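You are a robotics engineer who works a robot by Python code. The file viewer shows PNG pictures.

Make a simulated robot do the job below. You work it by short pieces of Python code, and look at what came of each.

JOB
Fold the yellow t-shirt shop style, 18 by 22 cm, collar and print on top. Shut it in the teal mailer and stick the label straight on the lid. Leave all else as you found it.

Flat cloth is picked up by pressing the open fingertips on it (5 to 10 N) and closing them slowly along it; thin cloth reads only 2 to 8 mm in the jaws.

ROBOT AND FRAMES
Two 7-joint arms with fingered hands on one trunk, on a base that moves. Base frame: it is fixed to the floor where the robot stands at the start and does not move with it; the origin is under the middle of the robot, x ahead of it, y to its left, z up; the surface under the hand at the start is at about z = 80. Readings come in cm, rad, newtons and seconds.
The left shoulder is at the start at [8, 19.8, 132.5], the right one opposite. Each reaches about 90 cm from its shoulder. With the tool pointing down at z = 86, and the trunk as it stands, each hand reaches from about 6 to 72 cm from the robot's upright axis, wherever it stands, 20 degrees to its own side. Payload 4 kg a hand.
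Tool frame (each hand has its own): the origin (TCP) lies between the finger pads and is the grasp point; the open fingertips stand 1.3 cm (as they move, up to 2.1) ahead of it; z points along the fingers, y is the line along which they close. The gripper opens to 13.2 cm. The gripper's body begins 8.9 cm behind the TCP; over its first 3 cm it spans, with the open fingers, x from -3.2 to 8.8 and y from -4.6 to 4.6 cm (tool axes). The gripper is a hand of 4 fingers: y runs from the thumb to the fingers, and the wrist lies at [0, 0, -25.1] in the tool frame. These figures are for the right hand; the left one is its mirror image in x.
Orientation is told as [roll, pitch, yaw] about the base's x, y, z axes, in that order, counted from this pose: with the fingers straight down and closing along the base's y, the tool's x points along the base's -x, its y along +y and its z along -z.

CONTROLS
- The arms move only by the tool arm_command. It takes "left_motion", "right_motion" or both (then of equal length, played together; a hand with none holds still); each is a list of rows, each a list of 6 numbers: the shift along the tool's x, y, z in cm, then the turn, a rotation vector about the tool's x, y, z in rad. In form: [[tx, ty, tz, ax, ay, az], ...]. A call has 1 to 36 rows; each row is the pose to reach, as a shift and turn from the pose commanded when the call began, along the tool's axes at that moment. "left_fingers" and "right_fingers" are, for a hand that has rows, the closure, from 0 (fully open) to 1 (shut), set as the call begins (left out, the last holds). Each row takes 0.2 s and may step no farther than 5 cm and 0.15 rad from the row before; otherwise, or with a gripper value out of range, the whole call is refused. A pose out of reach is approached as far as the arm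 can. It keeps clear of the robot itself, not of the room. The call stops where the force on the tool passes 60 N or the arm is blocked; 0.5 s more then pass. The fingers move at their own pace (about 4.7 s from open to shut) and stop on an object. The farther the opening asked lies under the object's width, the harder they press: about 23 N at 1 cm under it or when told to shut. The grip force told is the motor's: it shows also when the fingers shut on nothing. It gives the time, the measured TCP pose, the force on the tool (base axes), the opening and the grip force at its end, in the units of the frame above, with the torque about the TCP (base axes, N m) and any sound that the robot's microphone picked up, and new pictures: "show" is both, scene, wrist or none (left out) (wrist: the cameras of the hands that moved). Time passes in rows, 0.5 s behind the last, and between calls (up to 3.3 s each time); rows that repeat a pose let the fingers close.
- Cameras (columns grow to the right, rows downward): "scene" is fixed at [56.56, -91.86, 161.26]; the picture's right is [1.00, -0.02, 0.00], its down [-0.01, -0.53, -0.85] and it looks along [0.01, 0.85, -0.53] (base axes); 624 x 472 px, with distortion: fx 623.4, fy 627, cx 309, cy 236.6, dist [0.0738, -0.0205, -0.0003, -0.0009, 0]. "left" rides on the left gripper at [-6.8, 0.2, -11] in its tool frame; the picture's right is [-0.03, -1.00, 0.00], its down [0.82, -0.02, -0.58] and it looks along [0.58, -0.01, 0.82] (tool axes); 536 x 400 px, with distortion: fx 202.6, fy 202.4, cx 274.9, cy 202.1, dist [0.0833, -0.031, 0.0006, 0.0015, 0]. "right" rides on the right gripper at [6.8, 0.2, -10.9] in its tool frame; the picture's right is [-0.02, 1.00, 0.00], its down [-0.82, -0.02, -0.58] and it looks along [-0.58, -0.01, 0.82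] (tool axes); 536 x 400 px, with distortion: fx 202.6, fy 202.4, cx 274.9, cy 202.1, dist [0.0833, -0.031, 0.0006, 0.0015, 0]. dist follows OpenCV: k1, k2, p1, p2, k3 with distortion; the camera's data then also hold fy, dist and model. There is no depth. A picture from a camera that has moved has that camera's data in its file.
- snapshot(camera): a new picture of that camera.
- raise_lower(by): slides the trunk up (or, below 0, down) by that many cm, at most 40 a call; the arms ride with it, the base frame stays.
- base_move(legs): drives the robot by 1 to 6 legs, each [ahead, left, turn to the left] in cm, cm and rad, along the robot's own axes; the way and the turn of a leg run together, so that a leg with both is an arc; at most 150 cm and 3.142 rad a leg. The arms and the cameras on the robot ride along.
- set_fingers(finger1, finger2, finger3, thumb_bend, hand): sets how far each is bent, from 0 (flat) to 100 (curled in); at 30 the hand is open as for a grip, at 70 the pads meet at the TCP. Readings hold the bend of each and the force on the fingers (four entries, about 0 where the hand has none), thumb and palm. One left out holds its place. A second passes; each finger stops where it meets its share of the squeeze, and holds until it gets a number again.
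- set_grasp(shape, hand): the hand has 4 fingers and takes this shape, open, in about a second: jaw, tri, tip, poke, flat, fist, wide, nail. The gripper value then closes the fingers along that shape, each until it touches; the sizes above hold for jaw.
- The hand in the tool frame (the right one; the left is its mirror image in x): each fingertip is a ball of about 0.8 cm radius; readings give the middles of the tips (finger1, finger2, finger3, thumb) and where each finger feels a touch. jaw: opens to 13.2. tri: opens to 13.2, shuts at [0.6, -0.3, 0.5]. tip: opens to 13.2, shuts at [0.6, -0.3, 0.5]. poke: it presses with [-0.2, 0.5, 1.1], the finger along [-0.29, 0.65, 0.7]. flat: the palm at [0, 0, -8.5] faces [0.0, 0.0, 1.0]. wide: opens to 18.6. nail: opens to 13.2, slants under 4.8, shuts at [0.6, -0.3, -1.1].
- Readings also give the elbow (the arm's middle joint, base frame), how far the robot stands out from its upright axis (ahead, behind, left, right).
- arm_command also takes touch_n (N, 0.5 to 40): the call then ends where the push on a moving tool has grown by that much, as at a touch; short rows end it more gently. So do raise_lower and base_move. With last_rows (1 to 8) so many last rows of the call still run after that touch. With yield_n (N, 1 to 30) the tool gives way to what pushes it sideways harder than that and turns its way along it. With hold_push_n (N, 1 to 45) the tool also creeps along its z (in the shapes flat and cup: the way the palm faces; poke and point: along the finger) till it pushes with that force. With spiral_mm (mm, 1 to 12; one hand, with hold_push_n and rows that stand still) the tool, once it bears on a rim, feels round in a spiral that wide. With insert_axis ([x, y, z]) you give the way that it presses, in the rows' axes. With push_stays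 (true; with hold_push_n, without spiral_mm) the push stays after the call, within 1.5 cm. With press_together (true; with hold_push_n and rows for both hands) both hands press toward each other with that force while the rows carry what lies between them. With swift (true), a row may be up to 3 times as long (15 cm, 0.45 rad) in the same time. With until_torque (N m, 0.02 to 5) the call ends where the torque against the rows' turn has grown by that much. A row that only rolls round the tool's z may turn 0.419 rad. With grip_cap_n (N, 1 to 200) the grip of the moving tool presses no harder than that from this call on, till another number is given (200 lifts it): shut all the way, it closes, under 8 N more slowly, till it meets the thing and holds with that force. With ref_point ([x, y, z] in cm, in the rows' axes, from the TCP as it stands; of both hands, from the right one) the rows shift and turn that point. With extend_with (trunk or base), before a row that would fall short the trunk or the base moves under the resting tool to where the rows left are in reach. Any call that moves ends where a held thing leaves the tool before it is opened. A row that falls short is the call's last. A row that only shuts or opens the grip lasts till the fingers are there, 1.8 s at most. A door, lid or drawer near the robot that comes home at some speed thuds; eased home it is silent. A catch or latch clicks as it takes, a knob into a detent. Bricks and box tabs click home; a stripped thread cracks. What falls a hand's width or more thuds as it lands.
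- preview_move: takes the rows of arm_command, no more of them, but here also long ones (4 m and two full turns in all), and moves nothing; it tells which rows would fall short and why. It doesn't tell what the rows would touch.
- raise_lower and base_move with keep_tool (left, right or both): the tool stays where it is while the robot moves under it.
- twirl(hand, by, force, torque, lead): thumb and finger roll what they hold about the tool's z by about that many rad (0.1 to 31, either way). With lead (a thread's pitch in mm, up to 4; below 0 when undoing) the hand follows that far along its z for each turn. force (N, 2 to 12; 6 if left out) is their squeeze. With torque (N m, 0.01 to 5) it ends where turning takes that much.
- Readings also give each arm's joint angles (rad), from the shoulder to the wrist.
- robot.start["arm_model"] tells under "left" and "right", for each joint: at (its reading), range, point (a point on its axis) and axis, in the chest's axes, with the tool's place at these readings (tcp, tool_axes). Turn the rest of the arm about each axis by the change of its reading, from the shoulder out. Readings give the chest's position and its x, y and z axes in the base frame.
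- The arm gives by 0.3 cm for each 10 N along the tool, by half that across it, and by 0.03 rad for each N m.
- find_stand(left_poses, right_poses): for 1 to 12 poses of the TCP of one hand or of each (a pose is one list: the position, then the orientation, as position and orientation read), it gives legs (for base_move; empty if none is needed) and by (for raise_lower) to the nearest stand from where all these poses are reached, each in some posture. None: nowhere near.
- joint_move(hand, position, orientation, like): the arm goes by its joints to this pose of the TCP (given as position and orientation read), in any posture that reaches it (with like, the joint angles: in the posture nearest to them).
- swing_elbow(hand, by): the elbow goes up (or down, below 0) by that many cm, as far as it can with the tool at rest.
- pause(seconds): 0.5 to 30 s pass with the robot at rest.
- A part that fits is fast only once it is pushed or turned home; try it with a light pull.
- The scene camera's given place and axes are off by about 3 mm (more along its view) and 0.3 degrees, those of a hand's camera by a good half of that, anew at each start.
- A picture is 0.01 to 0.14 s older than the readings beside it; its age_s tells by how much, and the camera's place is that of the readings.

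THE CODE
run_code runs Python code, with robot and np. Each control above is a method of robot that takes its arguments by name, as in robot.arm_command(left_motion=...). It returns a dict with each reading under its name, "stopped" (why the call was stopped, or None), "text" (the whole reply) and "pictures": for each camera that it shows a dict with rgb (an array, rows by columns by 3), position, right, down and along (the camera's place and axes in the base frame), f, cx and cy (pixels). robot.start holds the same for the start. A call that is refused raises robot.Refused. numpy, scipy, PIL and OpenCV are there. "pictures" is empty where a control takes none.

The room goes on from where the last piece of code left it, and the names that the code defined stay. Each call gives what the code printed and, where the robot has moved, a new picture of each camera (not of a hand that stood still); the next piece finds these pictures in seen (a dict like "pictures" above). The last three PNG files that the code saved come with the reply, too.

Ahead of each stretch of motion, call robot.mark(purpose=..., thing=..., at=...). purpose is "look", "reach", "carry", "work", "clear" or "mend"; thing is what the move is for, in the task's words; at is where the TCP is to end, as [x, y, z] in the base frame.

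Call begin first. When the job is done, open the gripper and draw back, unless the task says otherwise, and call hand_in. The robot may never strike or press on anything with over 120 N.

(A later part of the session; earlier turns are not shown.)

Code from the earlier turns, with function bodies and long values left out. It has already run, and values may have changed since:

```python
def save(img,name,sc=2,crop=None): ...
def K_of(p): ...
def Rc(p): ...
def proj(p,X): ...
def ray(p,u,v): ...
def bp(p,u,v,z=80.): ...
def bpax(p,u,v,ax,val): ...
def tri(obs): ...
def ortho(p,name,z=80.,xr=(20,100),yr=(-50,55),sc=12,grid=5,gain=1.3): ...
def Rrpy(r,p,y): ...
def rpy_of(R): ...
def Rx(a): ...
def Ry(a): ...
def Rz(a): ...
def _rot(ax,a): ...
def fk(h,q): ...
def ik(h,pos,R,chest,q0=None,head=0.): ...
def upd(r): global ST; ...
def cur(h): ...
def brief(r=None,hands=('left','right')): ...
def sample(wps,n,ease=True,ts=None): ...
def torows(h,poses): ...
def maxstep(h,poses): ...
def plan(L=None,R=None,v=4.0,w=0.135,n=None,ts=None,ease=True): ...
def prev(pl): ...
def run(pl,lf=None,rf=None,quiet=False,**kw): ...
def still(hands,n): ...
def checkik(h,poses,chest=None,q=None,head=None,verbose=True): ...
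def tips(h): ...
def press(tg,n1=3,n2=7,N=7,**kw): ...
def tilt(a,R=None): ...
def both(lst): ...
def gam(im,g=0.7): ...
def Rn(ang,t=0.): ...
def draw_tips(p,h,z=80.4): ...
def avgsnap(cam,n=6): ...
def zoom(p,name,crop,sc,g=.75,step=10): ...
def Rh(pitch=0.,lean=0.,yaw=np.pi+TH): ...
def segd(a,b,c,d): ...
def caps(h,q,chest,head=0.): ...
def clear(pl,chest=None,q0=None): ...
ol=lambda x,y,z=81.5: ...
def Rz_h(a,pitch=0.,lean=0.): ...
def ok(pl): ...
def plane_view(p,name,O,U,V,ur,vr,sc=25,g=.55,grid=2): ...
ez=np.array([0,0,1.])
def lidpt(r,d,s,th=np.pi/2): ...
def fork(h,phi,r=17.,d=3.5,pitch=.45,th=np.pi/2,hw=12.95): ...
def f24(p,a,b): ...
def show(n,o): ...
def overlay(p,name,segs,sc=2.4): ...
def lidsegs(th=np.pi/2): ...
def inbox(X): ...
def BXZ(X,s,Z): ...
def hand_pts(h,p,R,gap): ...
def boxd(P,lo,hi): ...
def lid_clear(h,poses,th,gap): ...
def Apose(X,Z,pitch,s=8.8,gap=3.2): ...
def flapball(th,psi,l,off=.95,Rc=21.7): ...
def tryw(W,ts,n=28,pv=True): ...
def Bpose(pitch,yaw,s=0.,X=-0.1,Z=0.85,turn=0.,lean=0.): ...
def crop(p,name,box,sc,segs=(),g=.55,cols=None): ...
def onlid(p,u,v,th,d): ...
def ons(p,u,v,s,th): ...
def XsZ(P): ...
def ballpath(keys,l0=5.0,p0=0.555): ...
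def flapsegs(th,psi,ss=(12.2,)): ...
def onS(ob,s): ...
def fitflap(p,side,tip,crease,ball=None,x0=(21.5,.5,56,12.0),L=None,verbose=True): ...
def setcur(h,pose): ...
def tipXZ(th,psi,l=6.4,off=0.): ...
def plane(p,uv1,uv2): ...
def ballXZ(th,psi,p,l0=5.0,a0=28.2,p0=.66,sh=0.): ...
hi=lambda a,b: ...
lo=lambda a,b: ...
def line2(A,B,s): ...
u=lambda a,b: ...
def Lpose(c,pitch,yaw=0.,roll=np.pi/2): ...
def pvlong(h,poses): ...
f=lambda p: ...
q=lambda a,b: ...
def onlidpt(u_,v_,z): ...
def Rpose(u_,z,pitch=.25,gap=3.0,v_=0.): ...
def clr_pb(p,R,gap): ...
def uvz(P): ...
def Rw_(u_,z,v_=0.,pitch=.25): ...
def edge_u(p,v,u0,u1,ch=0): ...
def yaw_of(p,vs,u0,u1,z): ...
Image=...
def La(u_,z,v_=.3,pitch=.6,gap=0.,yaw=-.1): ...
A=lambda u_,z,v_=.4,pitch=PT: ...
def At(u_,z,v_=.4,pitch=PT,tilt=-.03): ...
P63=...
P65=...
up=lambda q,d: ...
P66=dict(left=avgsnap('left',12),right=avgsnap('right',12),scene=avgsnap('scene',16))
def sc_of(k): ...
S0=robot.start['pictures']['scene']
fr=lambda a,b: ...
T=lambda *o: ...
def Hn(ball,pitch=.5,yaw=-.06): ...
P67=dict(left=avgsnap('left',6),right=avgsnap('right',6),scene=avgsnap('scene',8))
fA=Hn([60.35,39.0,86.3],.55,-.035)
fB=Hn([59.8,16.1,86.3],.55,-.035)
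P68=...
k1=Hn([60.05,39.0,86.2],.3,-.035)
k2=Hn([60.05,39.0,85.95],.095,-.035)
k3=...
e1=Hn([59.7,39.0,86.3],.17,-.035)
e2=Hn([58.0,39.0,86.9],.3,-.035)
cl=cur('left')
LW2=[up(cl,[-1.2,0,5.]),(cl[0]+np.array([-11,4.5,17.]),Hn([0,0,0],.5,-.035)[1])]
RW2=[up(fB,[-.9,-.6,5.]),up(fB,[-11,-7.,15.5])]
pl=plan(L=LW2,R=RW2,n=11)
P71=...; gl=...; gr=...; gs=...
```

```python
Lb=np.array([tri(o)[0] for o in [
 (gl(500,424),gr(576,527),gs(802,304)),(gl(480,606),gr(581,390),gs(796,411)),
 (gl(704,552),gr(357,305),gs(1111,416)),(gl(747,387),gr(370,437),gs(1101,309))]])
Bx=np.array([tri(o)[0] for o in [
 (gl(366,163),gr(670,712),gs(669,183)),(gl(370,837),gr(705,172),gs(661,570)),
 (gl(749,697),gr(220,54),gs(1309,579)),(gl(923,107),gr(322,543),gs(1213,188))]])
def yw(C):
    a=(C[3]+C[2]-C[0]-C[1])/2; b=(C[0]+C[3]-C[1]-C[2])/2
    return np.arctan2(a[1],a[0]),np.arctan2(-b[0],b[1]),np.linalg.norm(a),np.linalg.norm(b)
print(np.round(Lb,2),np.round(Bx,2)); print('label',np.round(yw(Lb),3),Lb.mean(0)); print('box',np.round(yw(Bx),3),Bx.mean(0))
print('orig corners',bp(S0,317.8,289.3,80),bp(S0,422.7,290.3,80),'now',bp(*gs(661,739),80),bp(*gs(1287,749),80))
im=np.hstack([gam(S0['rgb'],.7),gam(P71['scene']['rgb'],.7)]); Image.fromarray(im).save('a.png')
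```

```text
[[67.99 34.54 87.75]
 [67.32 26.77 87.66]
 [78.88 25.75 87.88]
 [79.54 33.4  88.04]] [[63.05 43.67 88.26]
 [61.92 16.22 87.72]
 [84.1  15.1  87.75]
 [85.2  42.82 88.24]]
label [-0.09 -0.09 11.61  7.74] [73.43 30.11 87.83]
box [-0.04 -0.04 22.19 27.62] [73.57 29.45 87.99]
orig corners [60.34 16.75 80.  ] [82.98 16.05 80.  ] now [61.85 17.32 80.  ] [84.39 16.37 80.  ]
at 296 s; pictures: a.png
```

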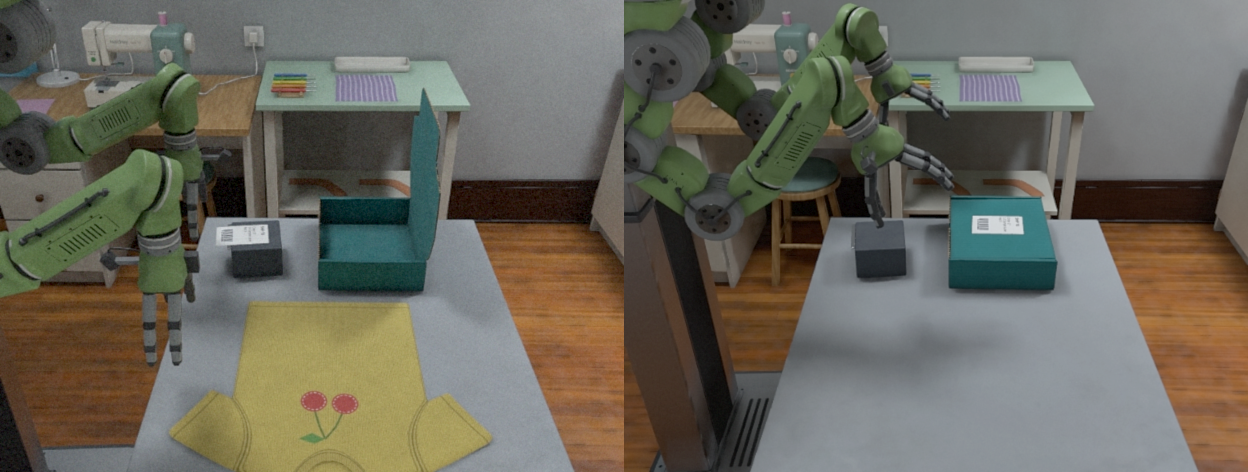

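```python
from scipy.ndimage import map_coordinates
def samp(p,X,ch=0):
    uv=proj(p,X.reshape(-1,3)); return map_coordinates(p['rgb'][...,ch].astype(float),[uv[:,1],uv[:,0]],order=1,mode='nearest').reshape(X.shape[:-1])
def edge(p,C,yaw,axis,pos,rng,zf,half=.9,ch=0):
    ex=np.array([np.cos(yaw),np.sin(yaw),0]); ey=np.array([-np.sin(yaw),np.cos(yaw),0])
    s=np.linspace(pos-half,pos+half,91); t=np.linspace(*rng,25); S,Tt=np.meshgrid(s,t)
    U,V=(S,Tt) if axis=='u' else (Tt,S)
    X=np.r_[C,0]+U[...,None]*ex+V[...,None]*ey+zf(U)[...,None]*ez
    g=np.abs(np.gradient(samp(p,X,ch),axis=1)); g=np.maximum(g-.35*g.max(1,keepdims=True),0); e=(g*s).sum(1)/g.sum(1)
    k,b=np.polyfit(t,e,1); return round(float(np.degrees(-k if axis=='u' else k)),2),round(float(b),2),round(float(np.std(e-k*t-b)),3)
zl=lambda U:87.6+.018*U; zb=lambda U:87.8+0*U
for nm,p,C,yaw in (('P63',P63['scene'],(70.3,30.3),-.027),('P65',P65['scene'],(70.3,30.3),-.027),('P66',P66['scene'],(65.2,30.4),-.075),('P71',P71['scene'],(73.5,30.0),-.043)):
    print(nm,'box back',edge(p,C,yaw,'u',11.15,(-11,-1),zb),'box -v',edge(p,C,yaw,'v',-13.7,(-8,9),zb,ch=1),'| label far',edge(p,C,yaw,'u',5.6,(-2.9,3.6),zl),'label -v',edge(p,C,yaw,'v',-3.5,(-3,3.5),zl,half=1.2),'label +v',edge(p,C,yaw,'v',4.3,(-2.5,2.5),zl,half=1.2))
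for nm,p,C,yaw in (('P63L',P63['left'],(70.35,29.69),-.027),('P65L',P65['left'],(70.35,29.69),-.027),('P67L',P67['left'],(65.35,29.8),-.078),('P68L',P68['left'],(72.5,29.5),-.03),('P71L',P71['left'],(73.57,29.45),-.043)):
    print(nm,'box back',edge(p,C,yaw,'u',11.15,(2,11),zb),'| label far',edge(p,C,yaw,'u',5.6,(1.8,3.8),zl),'near',edge(p,C,yaw,'u',-5.9,(2.4,4.0),zl),'label +v',edge(p,C,yaw,'v',4.3,(-5,4.5),zl,half=1.))
```

```text
P63 box back (0.31, 11.03, 0.014) box -v (1.17, -13.91, 0.255) | label far (-3.78, 5.5, 0.148) label -v (-0.81, -3.23, 0.018) label +v (-0.43, 4.62, 0.048)
P65 box back (0.38, 11.02, 0.014) box -v (0.35, -13.91, 0.275) | label far (-0.14, 5.13, 0.04) label -v (-0.81, -3.22, 0.042) label +v (-0.57, 4.62, 0.037)
P66 box back (0.41, 11.13, 0.017) box -v (0.52, -13.85, 0.073) | label far (-2.38, 5.45, 0.008) label -v (-0.9, -2.88, 0.019) label +v (0.11, 5.0, 0.046)
P71 box back (-0.02, 11.31, 0.016) box -v (0.13, -13.8, 0.057) | label far (-1.36, 5.58, 0.039) label -v (-2.01, -2.76, 0.029) label +v (-1.12, 5.14, 0.031)
P63L box back (-0.95, 10.34, 0.211) | label far (-0.09, 5.32, 0.046) near (0.18, -5.68, 0.03) label +v (-2.04, 3.92, 0.003)
P65L box back (-3.75, 10.15, 0.296) | label far (1.02, 5.29, 0.065) near (-1.85, -5.87, 0.015) label +v (-2.11, 3.86, 0.006)
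P67L box back (0.27, 10.65, 0.014) | label far (-2.87, 5.31, 0.017) near (-1.72, -5.82, 0.001) label +v (-1.18, 4.38, 0.156)
P68L box back (1.62, 11.07, 0.26) | label far (-1.56, 5.37, 0.028) near (-2.87, -5.82, 0.003) label +v (-0.18, 4.54, 0.143)
P71L box back (-0.03, 10.94, 0.026) | label far (-8.69, 5.16, 0.054) near (-3.76, -5.89, 0.015) label +v (-1.2, 4.37, 0.161)
at 296 s; pictures: none, as the robot has not moved
```

Request:
hand_in()

```text
Handed in.
```

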